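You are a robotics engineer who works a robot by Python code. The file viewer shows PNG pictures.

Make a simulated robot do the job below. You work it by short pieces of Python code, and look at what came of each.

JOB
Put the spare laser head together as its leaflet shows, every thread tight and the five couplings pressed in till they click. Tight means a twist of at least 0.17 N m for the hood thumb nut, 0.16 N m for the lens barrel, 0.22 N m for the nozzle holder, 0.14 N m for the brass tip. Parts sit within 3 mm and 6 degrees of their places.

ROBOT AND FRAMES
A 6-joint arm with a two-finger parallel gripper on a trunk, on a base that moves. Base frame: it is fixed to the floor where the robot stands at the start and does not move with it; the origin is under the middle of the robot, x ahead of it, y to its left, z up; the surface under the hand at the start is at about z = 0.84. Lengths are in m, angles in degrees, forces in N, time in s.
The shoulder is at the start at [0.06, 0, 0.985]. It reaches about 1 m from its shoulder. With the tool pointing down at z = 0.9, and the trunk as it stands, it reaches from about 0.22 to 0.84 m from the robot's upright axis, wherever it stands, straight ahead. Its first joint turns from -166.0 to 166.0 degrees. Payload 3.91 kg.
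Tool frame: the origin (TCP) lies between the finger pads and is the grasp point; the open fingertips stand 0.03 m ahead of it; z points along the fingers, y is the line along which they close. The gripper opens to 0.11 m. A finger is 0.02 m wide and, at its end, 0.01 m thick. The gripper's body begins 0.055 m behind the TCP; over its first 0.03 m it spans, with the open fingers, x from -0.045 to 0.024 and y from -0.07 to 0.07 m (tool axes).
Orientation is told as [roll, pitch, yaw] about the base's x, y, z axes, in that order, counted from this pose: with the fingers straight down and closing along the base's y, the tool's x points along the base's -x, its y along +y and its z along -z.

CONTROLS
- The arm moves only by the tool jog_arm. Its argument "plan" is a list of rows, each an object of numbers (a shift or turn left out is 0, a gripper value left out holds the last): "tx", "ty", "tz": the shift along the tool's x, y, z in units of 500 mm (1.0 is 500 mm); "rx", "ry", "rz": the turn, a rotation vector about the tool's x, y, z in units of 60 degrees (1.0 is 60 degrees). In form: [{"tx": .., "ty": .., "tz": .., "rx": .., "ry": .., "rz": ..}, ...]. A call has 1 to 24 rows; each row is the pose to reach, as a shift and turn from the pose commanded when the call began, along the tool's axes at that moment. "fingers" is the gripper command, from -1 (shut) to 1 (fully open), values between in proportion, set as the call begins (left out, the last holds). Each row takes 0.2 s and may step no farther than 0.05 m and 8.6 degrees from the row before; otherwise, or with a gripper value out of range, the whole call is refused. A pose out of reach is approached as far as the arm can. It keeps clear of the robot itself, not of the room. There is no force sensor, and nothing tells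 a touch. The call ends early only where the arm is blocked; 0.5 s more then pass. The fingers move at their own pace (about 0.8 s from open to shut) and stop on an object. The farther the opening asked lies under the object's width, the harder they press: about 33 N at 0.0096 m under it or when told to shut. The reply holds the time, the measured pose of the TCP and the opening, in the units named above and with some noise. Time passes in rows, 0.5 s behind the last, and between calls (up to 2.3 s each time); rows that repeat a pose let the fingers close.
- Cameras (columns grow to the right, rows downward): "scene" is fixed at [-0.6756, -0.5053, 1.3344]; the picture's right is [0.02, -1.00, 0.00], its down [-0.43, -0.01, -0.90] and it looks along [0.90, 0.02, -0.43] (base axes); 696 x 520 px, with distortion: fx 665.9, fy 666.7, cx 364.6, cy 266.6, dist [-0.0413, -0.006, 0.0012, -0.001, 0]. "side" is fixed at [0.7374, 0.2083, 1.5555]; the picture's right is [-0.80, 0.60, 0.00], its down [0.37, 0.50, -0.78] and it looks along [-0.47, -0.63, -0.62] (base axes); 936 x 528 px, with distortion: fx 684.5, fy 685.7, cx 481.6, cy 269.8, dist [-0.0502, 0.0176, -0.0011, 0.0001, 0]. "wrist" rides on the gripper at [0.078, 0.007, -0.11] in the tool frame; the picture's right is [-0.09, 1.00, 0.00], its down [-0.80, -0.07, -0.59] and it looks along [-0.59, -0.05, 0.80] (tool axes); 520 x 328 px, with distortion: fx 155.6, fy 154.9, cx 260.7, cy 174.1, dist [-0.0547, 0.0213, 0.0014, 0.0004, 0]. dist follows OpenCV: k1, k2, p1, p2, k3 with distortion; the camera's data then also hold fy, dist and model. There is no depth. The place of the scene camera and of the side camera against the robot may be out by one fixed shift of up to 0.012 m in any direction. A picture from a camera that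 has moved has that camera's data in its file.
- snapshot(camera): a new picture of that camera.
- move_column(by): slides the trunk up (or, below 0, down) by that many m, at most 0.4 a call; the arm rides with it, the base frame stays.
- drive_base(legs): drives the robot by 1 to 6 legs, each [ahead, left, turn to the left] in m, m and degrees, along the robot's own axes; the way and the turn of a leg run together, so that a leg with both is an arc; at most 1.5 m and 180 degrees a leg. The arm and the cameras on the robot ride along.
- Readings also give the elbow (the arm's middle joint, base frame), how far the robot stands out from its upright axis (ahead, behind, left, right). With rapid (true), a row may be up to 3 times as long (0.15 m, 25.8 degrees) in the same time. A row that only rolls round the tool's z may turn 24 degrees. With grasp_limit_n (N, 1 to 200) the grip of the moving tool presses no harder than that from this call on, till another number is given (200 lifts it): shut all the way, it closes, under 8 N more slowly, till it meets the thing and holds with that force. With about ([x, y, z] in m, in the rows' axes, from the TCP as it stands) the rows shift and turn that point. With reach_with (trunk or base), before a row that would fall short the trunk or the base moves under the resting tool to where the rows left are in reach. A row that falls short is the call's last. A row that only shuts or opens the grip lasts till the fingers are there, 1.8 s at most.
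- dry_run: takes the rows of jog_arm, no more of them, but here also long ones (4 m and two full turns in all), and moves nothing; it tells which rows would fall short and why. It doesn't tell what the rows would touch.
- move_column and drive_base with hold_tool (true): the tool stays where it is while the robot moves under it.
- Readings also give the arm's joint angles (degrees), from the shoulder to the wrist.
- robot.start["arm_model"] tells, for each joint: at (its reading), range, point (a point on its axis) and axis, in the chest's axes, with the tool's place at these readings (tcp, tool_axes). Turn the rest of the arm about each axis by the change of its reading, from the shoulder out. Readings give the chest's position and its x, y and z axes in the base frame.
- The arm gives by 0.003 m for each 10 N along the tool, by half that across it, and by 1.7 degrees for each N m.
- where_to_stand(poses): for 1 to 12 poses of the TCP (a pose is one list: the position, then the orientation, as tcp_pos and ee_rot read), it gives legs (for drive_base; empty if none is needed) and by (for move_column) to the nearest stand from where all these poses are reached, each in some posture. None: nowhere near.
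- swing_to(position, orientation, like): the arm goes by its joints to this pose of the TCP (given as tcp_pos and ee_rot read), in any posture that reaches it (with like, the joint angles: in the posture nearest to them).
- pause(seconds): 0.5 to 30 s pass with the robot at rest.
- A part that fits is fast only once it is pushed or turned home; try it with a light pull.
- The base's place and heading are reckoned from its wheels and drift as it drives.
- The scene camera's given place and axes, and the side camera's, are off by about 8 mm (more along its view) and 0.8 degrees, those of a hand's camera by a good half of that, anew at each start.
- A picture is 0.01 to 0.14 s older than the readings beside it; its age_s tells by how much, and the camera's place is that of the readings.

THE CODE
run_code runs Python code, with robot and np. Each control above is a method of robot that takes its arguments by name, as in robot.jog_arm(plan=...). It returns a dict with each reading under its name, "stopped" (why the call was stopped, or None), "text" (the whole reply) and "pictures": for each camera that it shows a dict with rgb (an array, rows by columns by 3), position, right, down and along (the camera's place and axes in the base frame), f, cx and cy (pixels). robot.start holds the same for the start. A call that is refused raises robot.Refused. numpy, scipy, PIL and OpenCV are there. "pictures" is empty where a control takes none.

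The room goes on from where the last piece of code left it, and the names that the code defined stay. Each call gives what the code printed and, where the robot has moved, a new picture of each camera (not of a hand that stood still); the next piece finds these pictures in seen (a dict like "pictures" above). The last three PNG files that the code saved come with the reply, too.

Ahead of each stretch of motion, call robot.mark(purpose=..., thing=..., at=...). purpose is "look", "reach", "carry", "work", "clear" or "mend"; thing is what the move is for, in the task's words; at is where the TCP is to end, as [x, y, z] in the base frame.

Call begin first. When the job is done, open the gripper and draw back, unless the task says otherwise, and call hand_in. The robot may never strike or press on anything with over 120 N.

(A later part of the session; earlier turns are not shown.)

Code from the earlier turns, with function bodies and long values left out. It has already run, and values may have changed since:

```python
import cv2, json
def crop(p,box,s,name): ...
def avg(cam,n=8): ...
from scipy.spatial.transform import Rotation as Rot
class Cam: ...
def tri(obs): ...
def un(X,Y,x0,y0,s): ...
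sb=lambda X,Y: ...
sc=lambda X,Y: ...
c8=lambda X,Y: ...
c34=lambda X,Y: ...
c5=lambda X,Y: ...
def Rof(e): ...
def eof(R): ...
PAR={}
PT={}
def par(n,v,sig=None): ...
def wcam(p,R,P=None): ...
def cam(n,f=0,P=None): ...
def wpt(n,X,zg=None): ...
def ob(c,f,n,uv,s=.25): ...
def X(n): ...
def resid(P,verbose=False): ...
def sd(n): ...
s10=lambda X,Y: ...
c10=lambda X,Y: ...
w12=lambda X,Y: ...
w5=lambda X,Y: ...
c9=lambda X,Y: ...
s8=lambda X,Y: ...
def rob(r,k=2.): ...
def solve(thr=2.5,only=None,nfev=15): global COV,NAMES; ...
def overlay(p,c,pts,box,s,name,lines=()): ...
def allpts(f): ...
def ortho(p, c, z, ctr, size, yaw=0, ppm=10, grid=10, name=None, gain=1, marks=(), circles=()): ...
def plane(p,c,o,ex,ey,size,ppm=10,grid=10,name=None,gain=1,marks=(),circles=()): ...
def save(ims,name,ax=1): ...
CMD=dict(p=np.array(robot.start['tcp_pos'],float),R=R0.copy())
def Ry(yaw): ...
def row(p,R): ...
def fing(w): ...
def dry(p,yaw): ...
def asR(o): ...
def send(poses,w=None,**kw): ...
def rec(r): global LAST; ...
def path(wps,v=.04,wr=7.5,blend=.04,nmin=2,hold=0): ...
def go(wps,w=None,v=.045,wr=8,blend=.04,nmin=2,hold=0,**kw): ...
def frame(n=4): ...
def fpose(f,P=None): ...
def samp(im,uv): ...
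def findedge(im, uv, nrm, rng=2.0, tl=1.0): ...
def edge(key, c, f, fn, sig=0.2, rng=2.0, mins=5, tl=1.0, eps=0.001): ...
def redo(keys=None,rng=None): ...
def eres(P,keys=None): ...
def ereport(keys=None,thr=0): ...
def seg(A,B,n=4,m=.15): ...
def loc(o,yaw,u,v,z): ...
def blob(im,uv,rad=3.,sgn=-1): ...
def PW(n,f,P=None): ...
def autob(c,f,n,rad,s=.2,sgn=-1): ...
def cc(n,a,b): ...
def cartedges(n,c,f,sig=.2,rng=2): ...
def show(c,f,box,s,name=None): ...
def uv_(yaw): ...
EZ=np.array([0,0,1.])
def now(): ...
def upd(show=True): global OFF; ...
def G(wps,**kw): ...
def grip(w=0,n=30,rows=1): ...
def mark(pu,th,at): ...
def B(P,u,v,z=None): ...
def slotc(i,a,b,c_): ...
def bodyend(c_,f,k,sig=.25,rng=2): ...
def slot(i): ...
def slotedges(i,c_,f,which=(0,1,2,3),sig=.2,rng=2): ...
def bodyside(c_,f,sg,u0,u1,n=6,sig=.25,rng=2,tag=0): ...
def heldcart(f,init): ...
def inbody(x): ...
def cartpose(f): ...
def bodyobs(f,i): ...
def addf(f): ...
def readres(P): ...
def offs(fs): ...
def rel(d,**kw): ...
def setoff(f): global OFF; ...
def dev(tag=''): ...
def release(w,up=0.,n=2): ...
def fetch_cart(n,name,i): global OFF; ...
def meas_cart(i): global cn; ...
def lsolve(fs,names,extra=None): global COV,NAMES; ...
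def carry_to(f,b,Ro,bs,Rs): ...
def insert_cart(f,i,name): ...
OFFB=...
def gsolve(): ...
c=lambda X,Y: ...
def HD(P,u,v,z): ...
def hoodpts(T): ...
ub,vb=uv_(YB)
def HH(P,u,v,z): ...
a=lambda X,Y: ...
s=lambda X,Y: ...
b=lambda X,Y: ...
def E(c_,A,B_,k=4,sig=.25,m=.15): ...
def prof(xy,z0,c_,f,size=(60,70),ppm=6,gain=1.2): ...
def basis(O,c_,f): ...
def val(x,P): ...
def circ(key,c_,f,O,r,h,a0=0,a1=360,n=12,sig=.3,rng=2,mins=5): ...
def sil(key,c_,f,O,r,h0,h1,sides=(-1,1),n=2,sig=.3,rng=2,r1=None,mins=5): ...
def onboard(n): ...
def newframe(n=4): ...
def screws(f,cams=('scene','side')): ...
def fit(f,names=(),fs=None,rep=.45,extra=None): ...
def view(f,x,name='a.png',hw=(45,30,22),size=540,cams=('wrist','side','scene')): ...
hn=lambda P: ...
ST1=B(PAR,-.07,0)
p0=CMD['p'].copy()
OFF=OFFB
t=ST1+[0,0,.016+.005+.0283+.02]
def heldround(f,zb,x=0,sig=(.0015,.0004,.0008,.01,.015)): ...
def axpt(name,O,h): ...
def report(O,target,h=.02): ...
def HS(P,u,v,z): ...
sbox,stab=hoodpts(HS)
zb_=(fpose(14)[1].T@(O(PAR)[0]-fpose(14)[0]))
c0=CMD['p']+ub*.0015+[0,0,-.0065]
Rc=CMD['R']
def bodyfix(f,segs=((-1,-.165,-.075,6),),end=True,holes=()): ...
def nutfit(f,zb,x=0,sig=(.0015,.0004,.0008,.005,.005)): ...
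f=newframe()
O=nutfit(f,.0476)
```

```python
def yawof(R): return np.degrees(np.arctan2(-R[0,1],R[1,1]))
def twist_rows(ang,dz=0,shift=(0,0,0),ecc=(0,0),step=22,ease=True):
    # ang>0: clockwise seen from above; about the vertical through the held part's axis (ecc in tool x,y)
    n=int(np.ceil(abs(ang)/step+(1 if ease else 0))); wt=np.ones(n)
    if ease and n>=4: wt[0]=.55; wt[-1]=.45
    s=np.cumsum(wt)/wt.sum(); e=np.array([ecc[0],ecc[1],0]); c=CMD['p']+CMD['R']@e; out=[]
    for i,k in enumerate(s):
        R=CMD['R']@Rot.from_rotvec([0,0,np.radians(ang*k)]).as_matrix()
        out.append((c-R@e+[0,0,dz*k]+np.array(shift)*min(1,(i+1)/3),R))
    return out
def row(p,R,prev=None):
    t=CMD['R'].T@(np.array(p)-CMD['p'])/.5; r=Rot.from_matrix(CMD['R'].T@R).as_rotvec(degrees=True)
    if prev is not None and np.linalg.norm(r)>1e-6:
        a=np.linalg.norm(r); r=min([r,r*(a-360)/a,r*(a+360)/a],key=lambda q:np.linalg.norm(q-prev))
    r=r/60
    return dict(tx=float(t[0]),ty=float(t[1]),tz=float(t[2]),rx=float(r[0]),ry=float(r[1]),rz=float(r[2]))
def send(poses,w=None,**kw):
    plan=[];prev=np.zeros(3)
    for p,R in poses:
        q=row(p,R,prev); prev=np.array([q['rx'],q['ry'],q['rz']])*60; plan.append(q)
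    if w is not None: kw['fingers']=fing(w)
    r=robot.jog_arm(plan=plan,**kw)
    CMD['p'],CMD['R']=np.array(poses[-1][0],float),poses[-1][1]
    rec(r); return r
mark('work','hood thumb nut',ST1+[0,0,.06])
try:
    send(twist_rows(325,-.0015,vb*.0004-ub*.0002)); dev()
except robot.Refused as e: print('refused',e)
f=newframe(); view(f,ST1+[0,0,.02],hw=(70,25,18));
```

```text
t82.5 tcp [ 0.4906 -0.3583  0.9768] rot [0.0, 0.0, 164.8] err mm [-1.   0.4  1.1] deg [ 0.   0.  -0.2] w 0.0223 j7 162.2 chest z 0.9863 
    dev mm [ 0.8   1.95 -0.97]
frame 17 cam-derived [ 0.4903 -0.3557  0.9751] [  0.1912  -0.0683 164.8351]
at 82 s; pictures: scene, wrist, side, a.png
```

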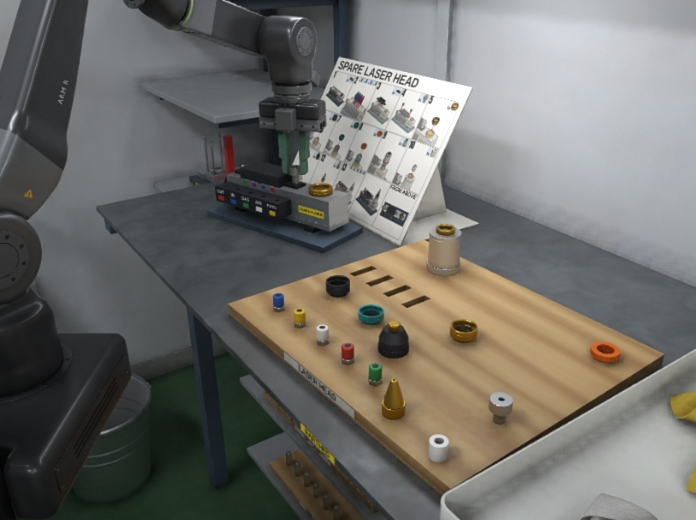

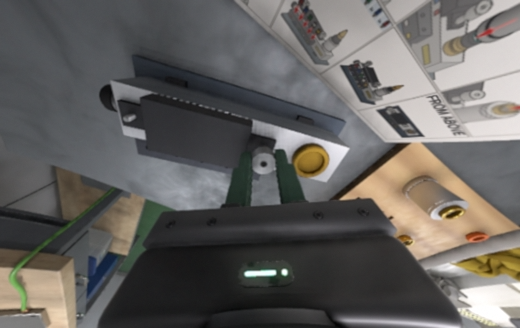

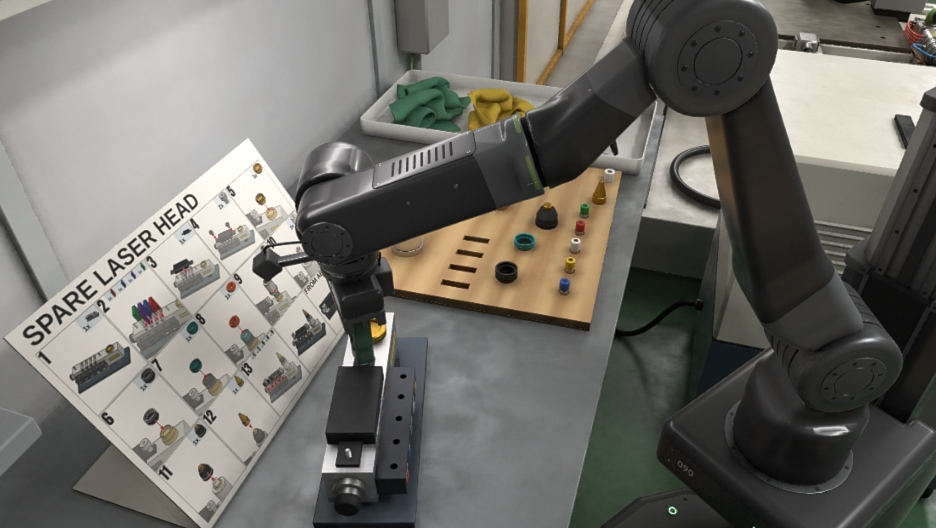

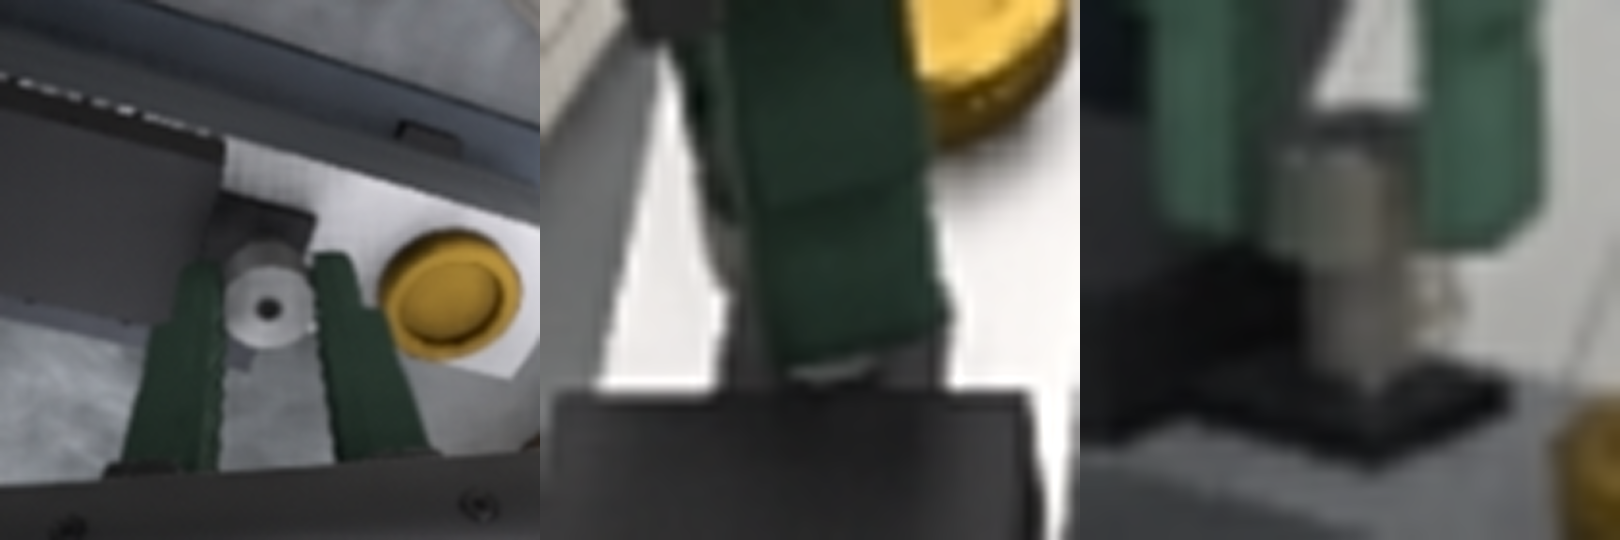

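```python
O=nutfit(f,.0476)
bodyfix(f,((-1,-.165,-.075,6),(1,-.168,-.155,2),(-1,.055,.085,3))); bodyend('wrist',f,4,rng=2.5)
fit(f,['hr%d'%f]); print(PAR['hr%d'%f]); report(O,ST1+[0,0,.016]); view(f,ST1+[0,0,.02],hw=(160,25,18),size=1000,cams=('wrist',));
print(LAST['text'])
```

```text
17 true-cmd [-1.71  0.05  0.02] true-read [-0.73 -0.32 -1.12] rot [-0.06  0.08 -0.03]
[ 0.0001 -0.0001  0.0475 -0.0004 -0.0001]
bottom [-0.0925  0.15   -6.2297] tilt deg (u,v) [ 0.12 -0.03]
clock: 82.5
tcp_pos: [0.4906, -0.3583, 0.9768]
ee_rot: [0.0, 0.0, 164.8]
gripper_width: 0.0223
joint angles: [32.9, 39.0, 0.0, 70.7, -0.2, 70.3, 162.2]
elbow: [0.252, -0.1258, 1.3486]
joints allow a turn about the tool's z of: [10.0, -330.0]
trunk travel left (down, up): [-0.4, 0.14]
robot x, y, heading: [-0.0038, 0.0045, 0.1]
stands out: [0.591, 0.28, 0.28, 0.418]
chest position: [0.001, -0.0024, 0.9863]
chest axes: [[1.0, -0.0001, -0.0009], [0.0001, 1.0, 0.0016], [0.0009, -0.0016, 1.0]]
at 82 s; pictures: a.png
```

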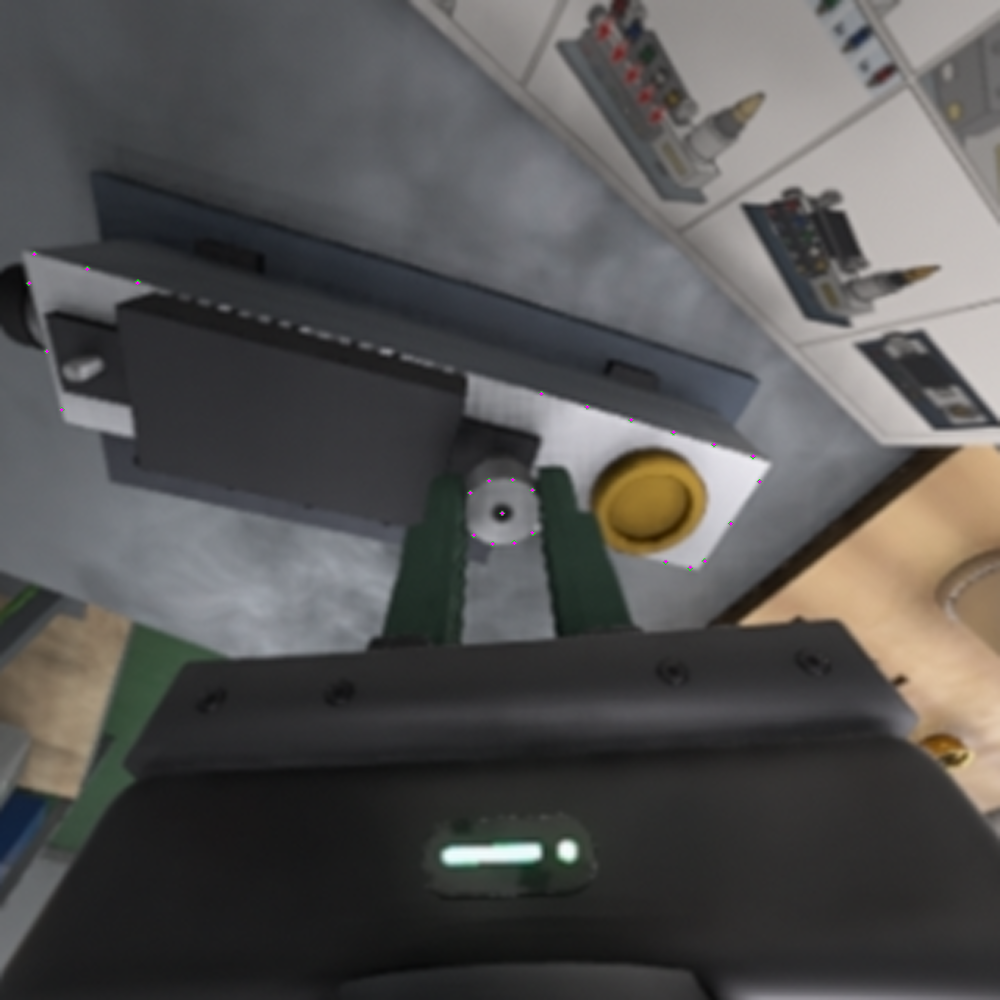

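```python
def hold(): return [(CMD['p'].copy(),CMD['R'].copy())]
send(hold()+twist_rows(-325,.0012,step=23.5),.036); dev()
f=newframe(2); 
send(hold()+twist_rows(180,-.003),0,grasp_limit_n=20); dev()
g=newframe()
save([view(k,ST1+[0,0,.02],None,hw=(60,25,18)) for k in(f,g)],'a.png',0)
```

```text
t86.5 tcp [ 0.491  -0.3561  0.978 ] rot [0.0, 0.2, 130.2] err mm [-0.6  2.6  1.1] deg [-0.15 -0.13  0.2 ] w 0.0364 j7 -163.1 chest z 0.9863 
    dev mm [ 0.8   2.09 -1.14]
frame 18 cam-derived [ 0.49   -0.3572  0.9759] [  0.1774   0.1937 130.1118]
t89.9 tcp [ 0.4913 -0.3584  0.9764] rot [0.1, 0.1, -50.2] err mm [-0.3  0.3  2.5] deg [ 0.14 -0.01 -0.2 ] w 0.0234 j7 17.2 chest z 0.9863 
    dev mm [1.08 0.29 0.8 ]
frame 19 cam-derived [ 0.4912 -0.3594  0.9754] [  0.2127  -0.0202 -50.2727]
at 90 s; pictures: scene, wrist, side, a.png
```

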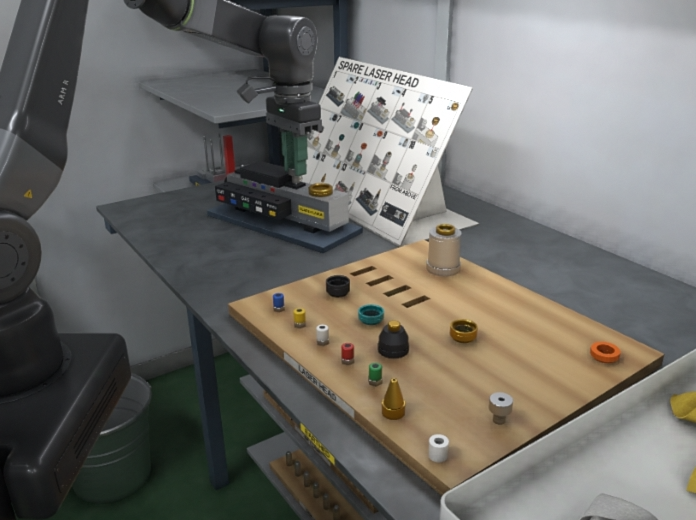

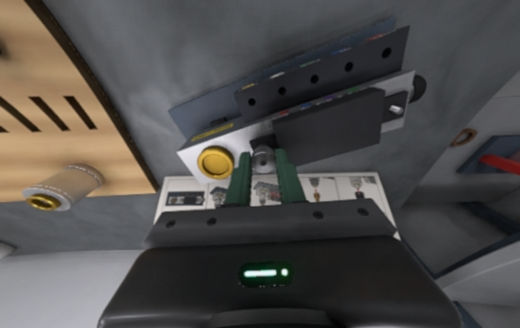

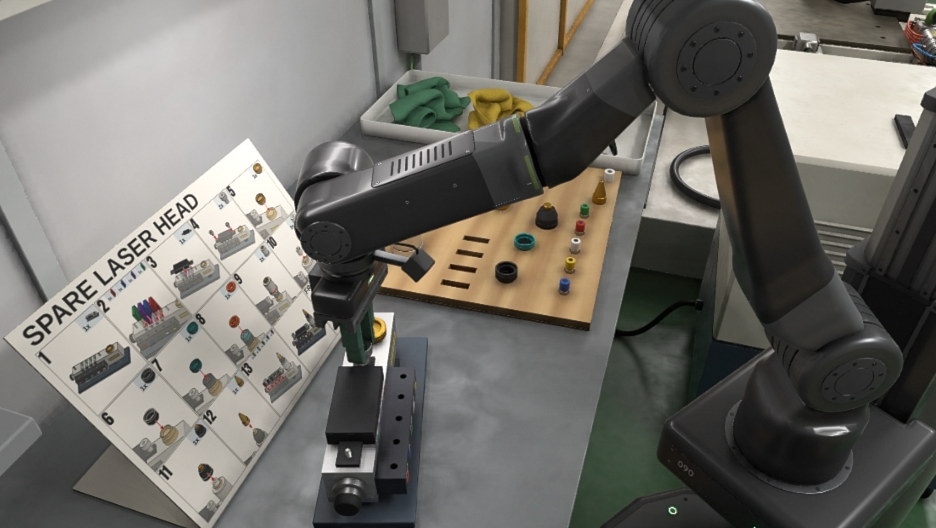

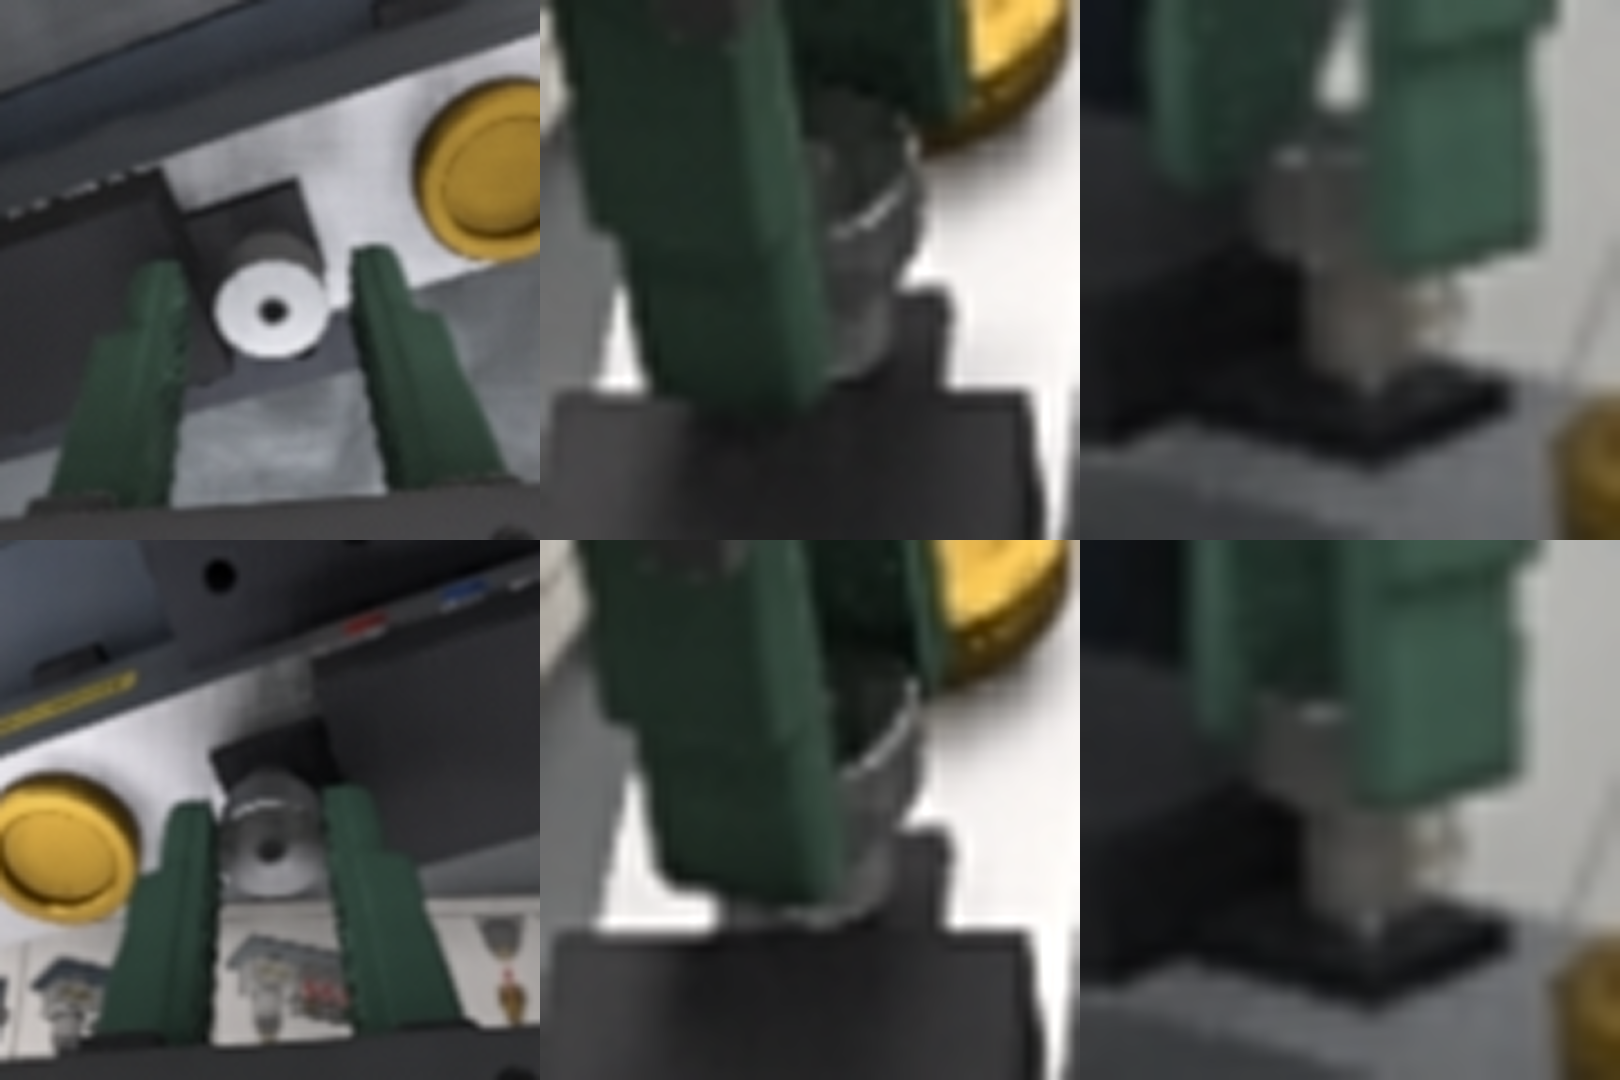

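```python
def onaxis(f,base,z,sxy=.00015):
    n='hr%d'%f; par(n,[0,0,z],np.array([sxy,sxy,.004]))
    return lambda P:(base+P[n],EZ)
def nutz(f,base,z,segs,holes=(),ends=(5,)):
    O=onaxis(f,base,z); axpt('top%d'%f,O,.0283); autob('wrist',f,'top%d'%f,5,.15)
    circ('top2','wrist',f,O,.0124,.0283,130,230,4)
    bodyfix(f,segs,False,holes)
    for e in ends: bodyend('wrist',f,e,rng=2.5)
    fit(f,['hr%d'%f]); print('nut bottom over body top, mm',PAR['hr%d'%f]*1e3,sd('hr%d'%f)*1e3,'in tool',fpose(f)[1].T@(O(PAR)[0]-fpose(f)[0]))
nutz(18,ST1,.0098,((-1,-.165,-.075,6),(1,-.165,-.152,2)))
nutz(19,ST1,.009,((1,-.165,-.085,6),(-1,-.168,-.155,2)),('h_y','h_w','h_g','h_b'))
save([view(k,ST1+[0,0,.02],None,hw=(100,25,18),size=700,cams=('wrist',)) for k in(18,19)],'a.png',1)
```

```text
18 true-cmd [-1.1   1.26  0.1 ] true-read [-0.52 -1.31 -1.04] rot [-0.18 -0.09  0.18]
nut bottom over body top, mm [ 0.0332  0.0189 10.2126] [0.1386 0.1425 0.4012] in tool [0.0006 0.001  0.0483]
   ('top2', 'wrist', 19) 4 mean -0.24 rms 0.61
19 true-cmd [-0.7  -0.3   2.61] true-read [-0.42 -0.57  0.06] rot [ 0.07 -0.07 -0.22]
nut bottom over body top, mm [-0.0262 -0.0082  9.6402] [0.1278 0.1368 0.3473] in tool [ 0.0007 -0.0005  0.0484]
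at 90 s; pictures: a.png
```

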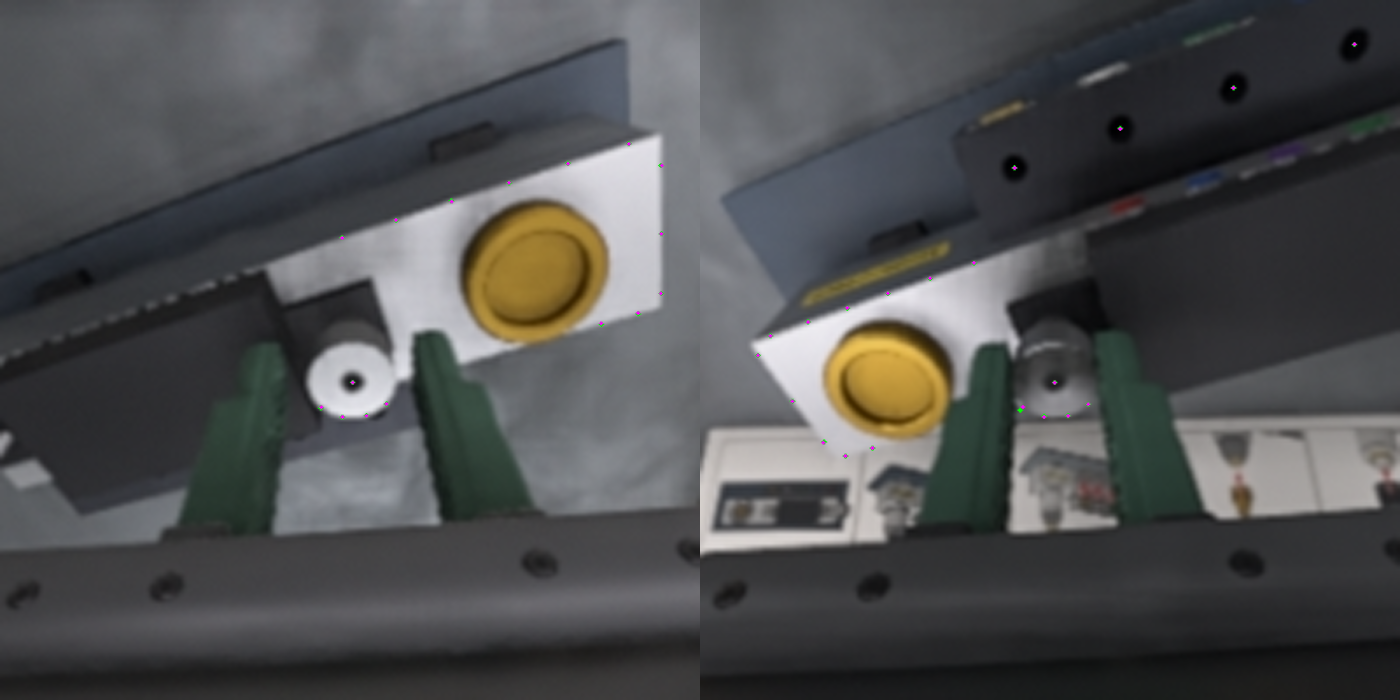

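```python
send(twist_rows(148,0)); dev()
def restroke(wopen,N,ang=328,dz=-.001,up=0.,ecc=(0,0)):
    send(hold()+twist_rows(-328,up,step=23.5),wopen)
    send(hold()+twist_rows(ang,dz,ecc=ecc,step=23),0,grasp_limit_n=N); return dev()
restroke(.036,20)
f=newframe()
nutz(f,ST1,.0085,((-1,-.165,-.075,6),(1,-.168,-.155,2),(-1,.055,.085,3)),ends=(4,5))
view(f,ST1+[0,0,.02],hw=(60,25,18));
```

```text
t91.9 tcp [ 0.49   -0.3583  0.9756] rot [0.2, 0.0, 161.9] err mm [-1.6  0.4  1.7] deg [-0.19  0.06 -0.1 ] w 0.0227 j7 165.3 chest z 0.9863 
    dev mm [0.77 1.69 0.03]
t96.0 tcp [ 0.4908 -0.357   0.9735] rot [-0.1, 0.0, 130.2] err mm [-0.8  1.7 -0.4] deg [ 0.06 -0.08  0.2 ] w 0.0366 j7 -163.2 chest z 0.9863 
t100.8 tcp [ 0.4898 -0.358   0.9724] rot [0.0, 0.1, 162.0] err mm [-1.8  0.7 -0.5] deg [-0.03 -0.1  -0.  ] w 0.0238 j7 164.9 chest z 0.9863 
    dev mm [ 0.02  1.5  -1.89]
frame 20 cam-derived [ 0.4895 -0.3568  0.972 ] [ -0.022   -0.0128 161.8802]
20 true-cmd [-1.86  0.06 -0.67] true-read [-0.08 -0.61 -0.22] rot [ 0.04 -0.03 -0.06]
nut bottom over body top, mm [0.0228 0.0287 8.2542] [0.1463 0.1264 0.3324] in tool [ 0.0004 -0.0001  0.0455]
at 101 s; pictures: scene, wrist, side, a.png
```

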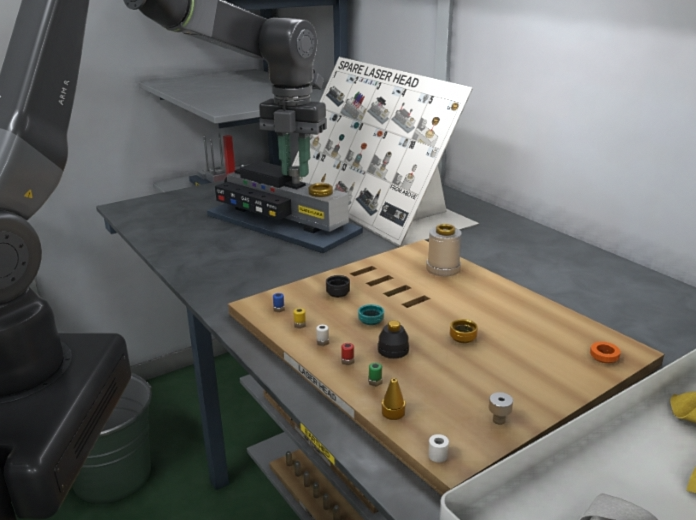

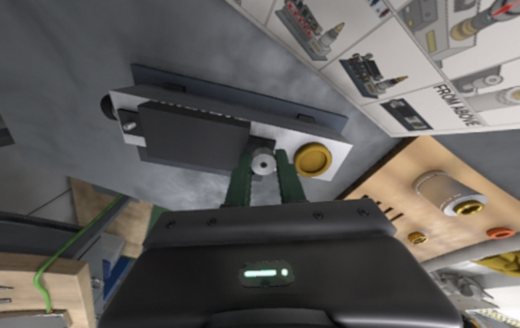

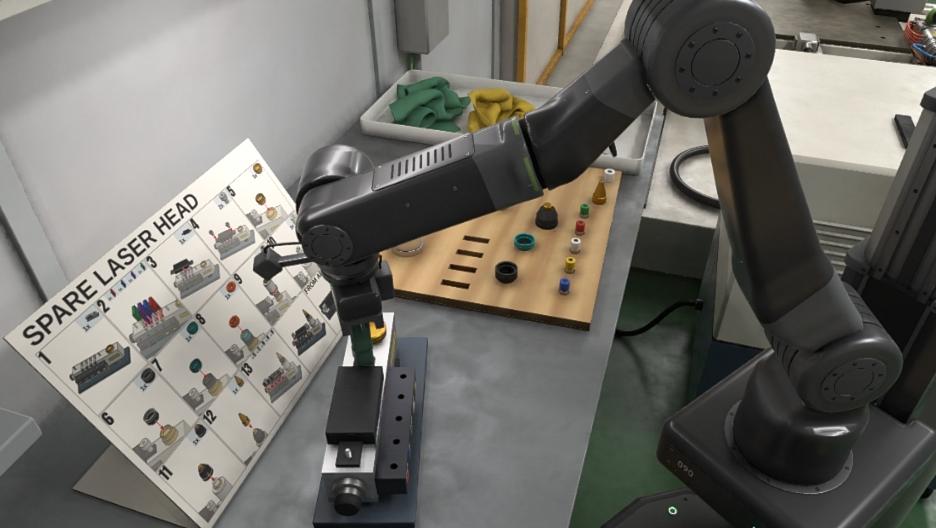

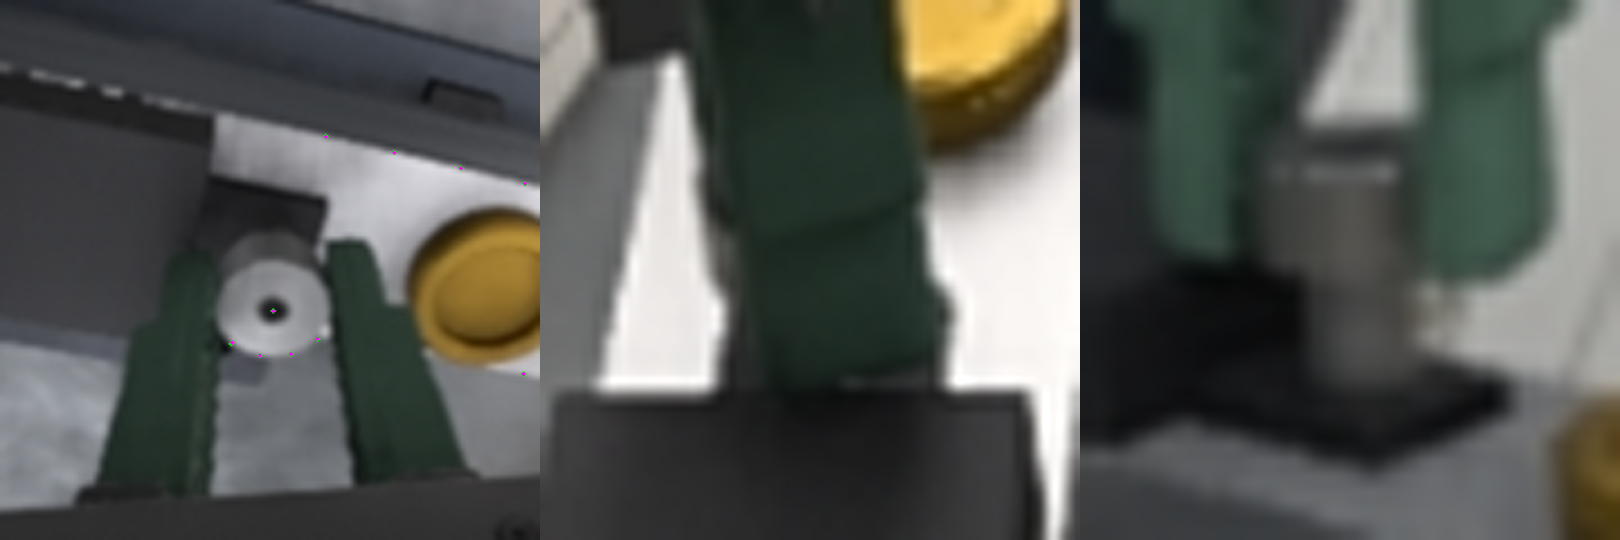

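```python
restroke(.036,20,dz=-.0008,up=.0018)
restroke(.036,20,dz=-.0008,up=.0008)
f=newframe()
nutz(f,ST1,.0065,((-1,-.165,-.075,6),(1,-.168,-.155,2),(-1,.055,.085,3)),ends=(4,5))
view(f,ST1+[0,0,.02],hw=(60,25,18));
```

```text
t105.5 tcp [ 0.4912 -0.3583  0.9752] rot [0.1, -0.4, 129.9] err mm [-0.4  0.4  0.5] deg [ 0.24  0.33 -0.1 ] w 0.0359 j7 -162.9 chest z 0.9863 
t110.2 tcp [ 0.4899 -0.3584  0.9741] rot [-0.1, -0.1, 161.9] err mm [-1.7  0.3  0.2] deg [ 0.13  0.06 -0.1 ] w 0.0241 j7 165.0 chest z 0.9863 
    dev mm [ 0.12  0.88 -2.34]
t114.2 tcp [ 0.4917 -0.3573  0.975 ] rot [0.1, -0.5, 130.1] err mm [0.1 1.4 0.3] deg [0.32 0.4  0.1 ] w 0.0361 j7 -163.0 chest z 0.9863 
t118.8 tcp [ 0.4905 -0.3574  0.9741] rot [0.0, -0.2, 162.3] err mm [-1.1  1.3  0.2] deg [0.06 0.19 0.3 ] w 0.0242 j7 164.6 chest z 0.9863 
    dev mm [ 0.32  1.8  -2.05]
frame 21 cam-derived [ 0.4894 -0.3568  0.972 ] [  0.0601  -0.1554 162.2324]
21 true-cmd [-2.09  0.2  -0.52] true-read [-1.01 -1.07 -0.76] rot [0.05 0.19 0.27]
nut bottom over body top, mm [0.0385 0.0777 6.6838] [0.1465 0.1274 0.347 ] in tool [ 0.0008 -0.0001  0.0482]
at 119 s; pictures: scene, wrist, side, a.png
```

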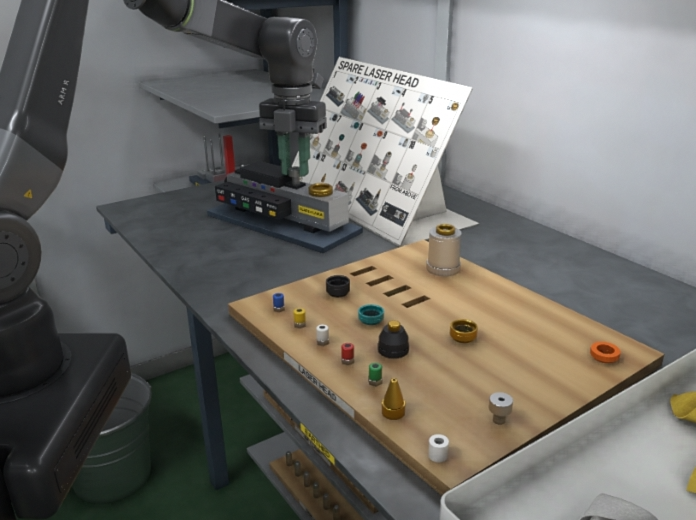

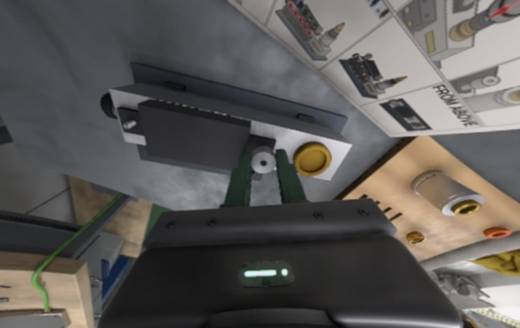

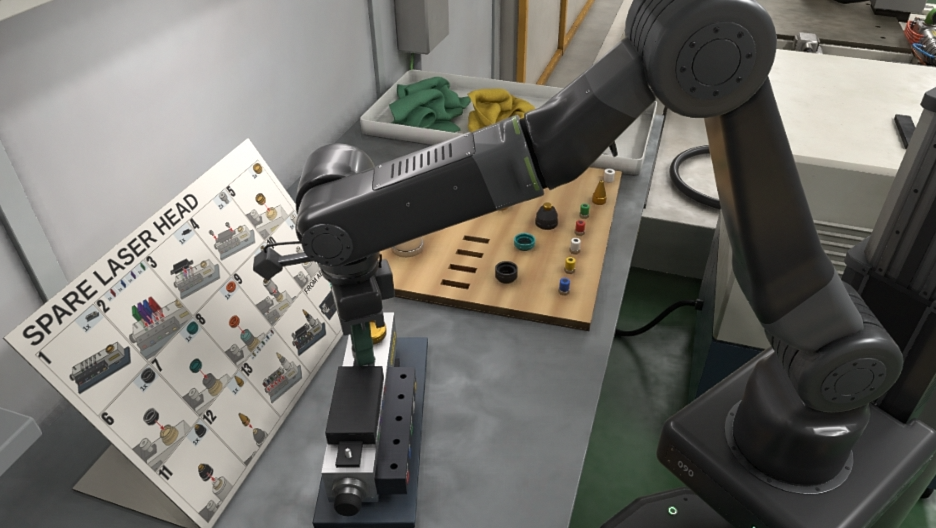

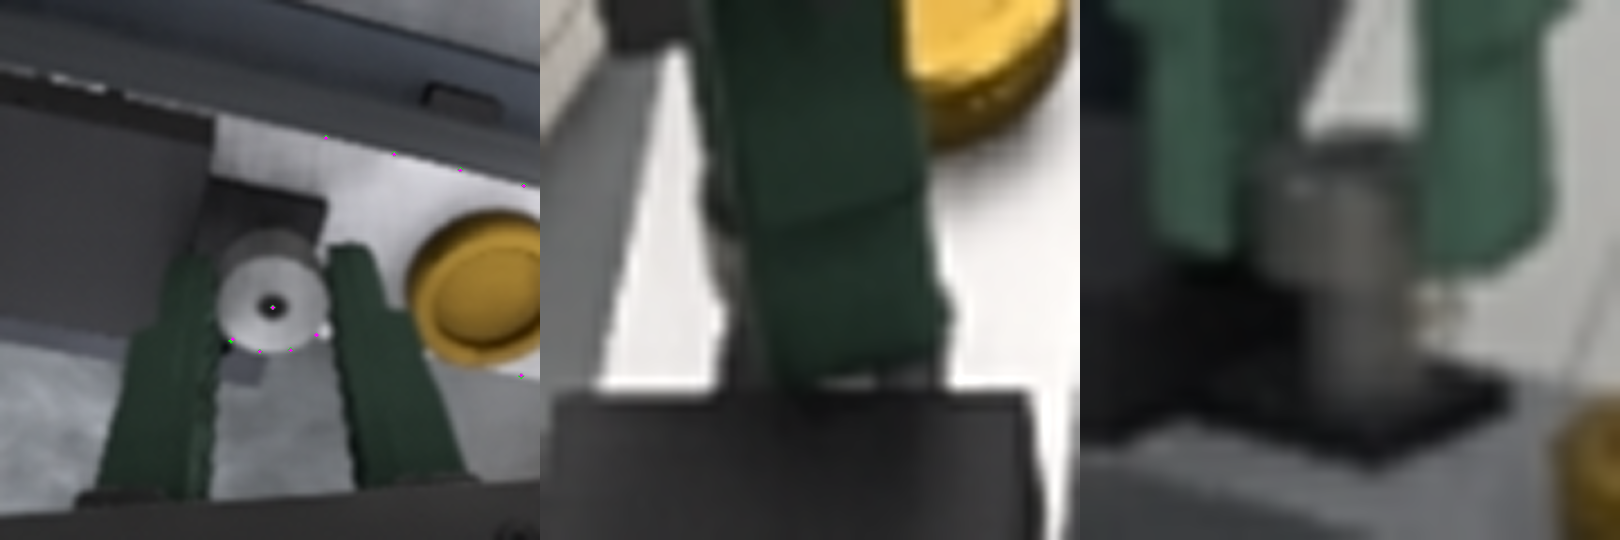

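```python
def yawerr():
    p,R=now(); a=Rot.from_matrix(R@CMD['R'].T).as_rotvec(degrees=True)[2]; b=Rot.from_matrix(Rof(LAST['ee_rot'])@CMD['R'].T).as_rotvec(degrees=True)[2]
    print('   yaw lag %.2f %.2f'%(a,b),'joints',LAST['joint angles']); return (a+b)/2
send(hold()+twist_rows(-180,.0003,step=23.5),.036); yawerr()
fa=newframe()
send(hold()+twist_rows(40,0,step=15),0,grasp_limit_n=28); yawerr()
fb=newframe()
send(twist_rows(40,0,step=15)); yawerr()
fc=newframe()
save([view(k,ST1+[0,0,.026],None,hw=(25,18,14),size=480) for k in(fa,fb,fc)],'a.png',0)
```

```text
t121.5 tcp [ 0.4895 -0.3569  0.9755] rot [0.2, 0.2, -17.7] err mm [-2.1  1.8  1.3] deg [0.25 0.13 0.3 ] w 0.036 j7 -15.3 chest z 0.9863 
   yaw lag 0.32 0.30 joints [33.0, 39.1, 0.0, 70.7, 0.0, 70.3, -15.3]
frame 22 cam-derived [ 0.4903 -0.3564  0.9748] [  0.1667   0.2597 -17.7296]
t123.7 tcp [ 0.4895 -0.3566  0.9755] rot [-0.3, 0.0, -57.7] err mm [-2.1  2.1  1.3] deg [-0.16  0.25  0.3 ] w 0.0244 j7 25.0 chest z 0.9863 
   yaw lag 0.39 0.30 joints [32.8, 39.0, 0.0, 70.9, -0.4, 70.0, 25.0]
frame 23 cam-derived [ 0.4909 -0.3578  0.9726] [ -0.1461  -0.0076 -57.6554]
t124.8 tcp [ 0.4909 -0.3571  0.9749] rot [-0.2, 0.2, -97.3] err mm [-0.7  1.6  0.7] deg [0.22 0.17 0.7 ] w 0.0244 j7 64.3 chest z 0.9863 
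   yaw lag 0.69 0.70 joints [32.9, 39.1, 0.0, 70.6, 0.1, 70.4, 64.3]
frame 24 cam-derived [ 0.4903 -0.3565  0.9733] [ -0.1182   0.2426 -97.3589]
at 125 s; pictures: scene, wrist, side, a.png
```

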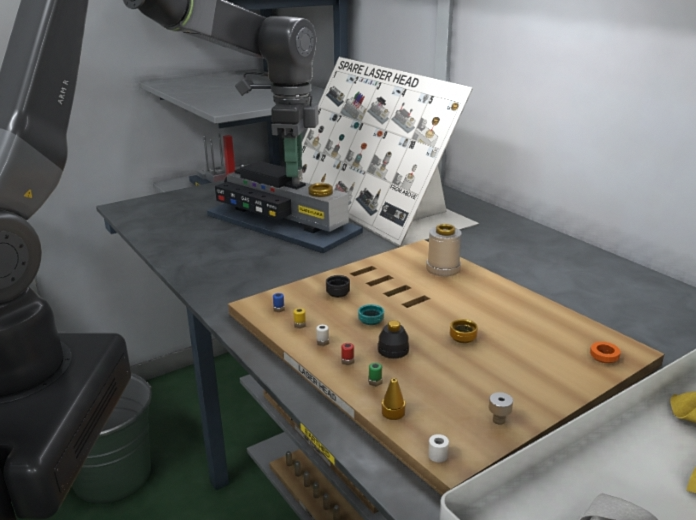

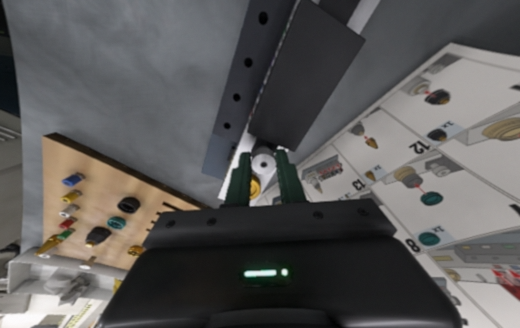

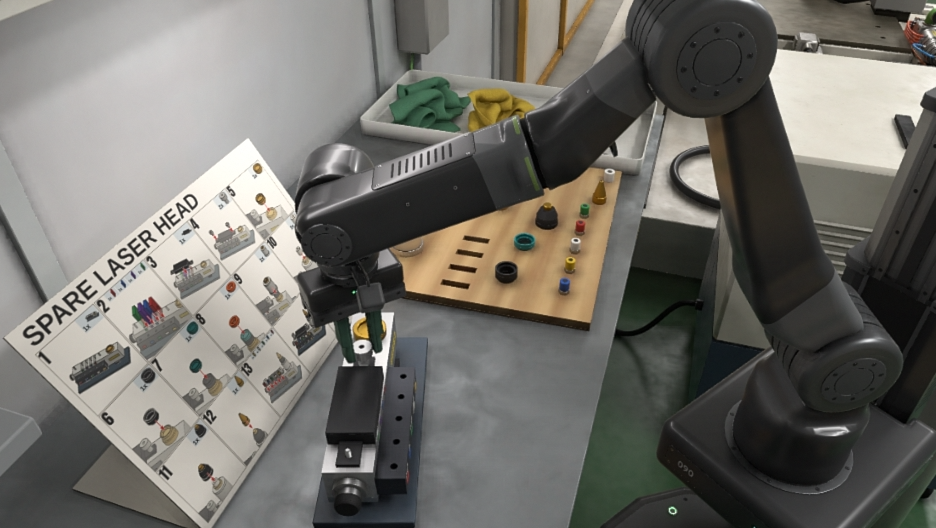

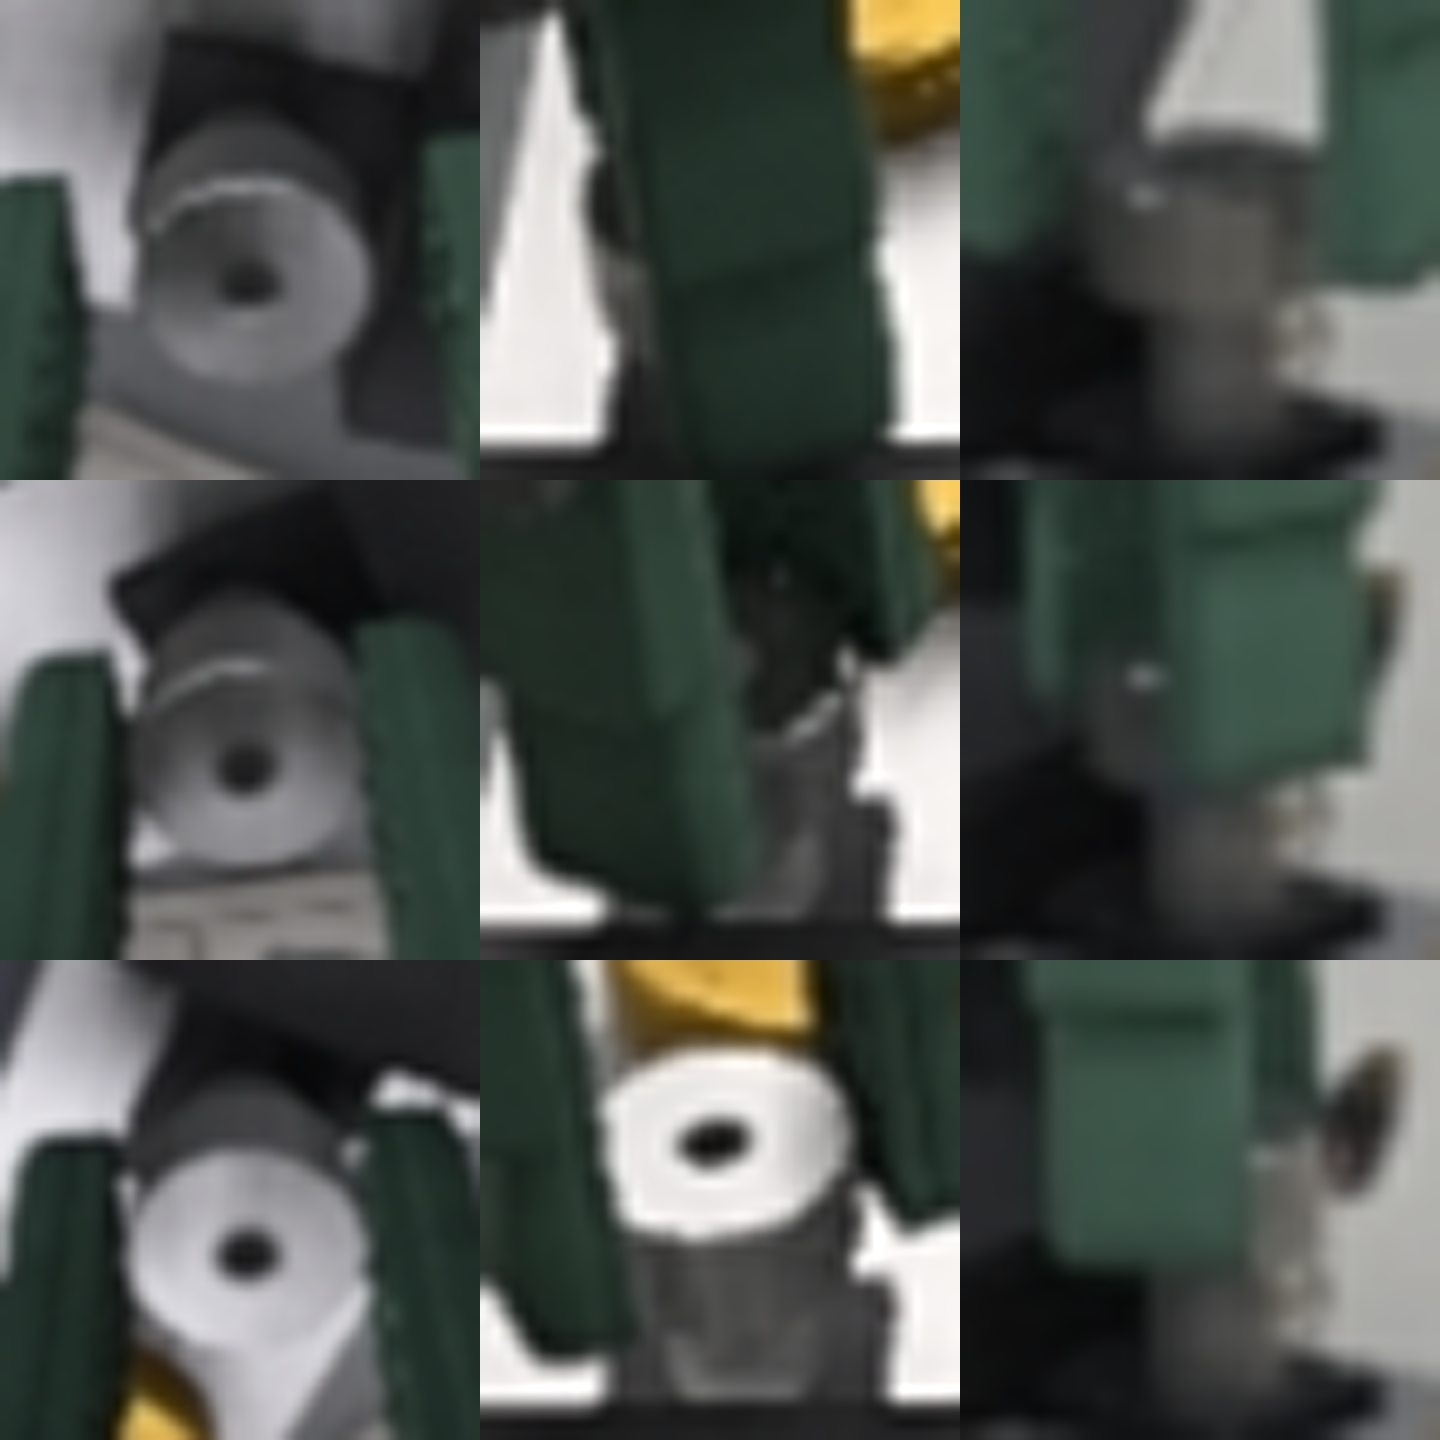

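```python
send(twist_rows(30,0,step=10)); yawerr()
fd=newframe()
save([view(k,ST1+[0,0,.026],None,hw=(25,18,14),size=480) for k in(fc,fd)],'a.png',0)
```

```text
t126.0 tcp [ 0.4904 -0.356   0.9742] rot [0.0, 0.1, -127.5] err mm [-1.2  2.7  0. ] deg [ 0.08 -0.06  0.5 ] w 0.0228 j7 94.6 chest z 0.9863 
   yaw lag 0.54 0.50 joints [32.9, 39.0, 0.0, 70.8, 0.0, 70.0, 94.6]
frame 25 cam-derived [ 0.4907 -0.3565  0.9735] [   0.1626    0.1213 -127.5016]
at 126 s; pictures: scene, wrist, side, a.png
```

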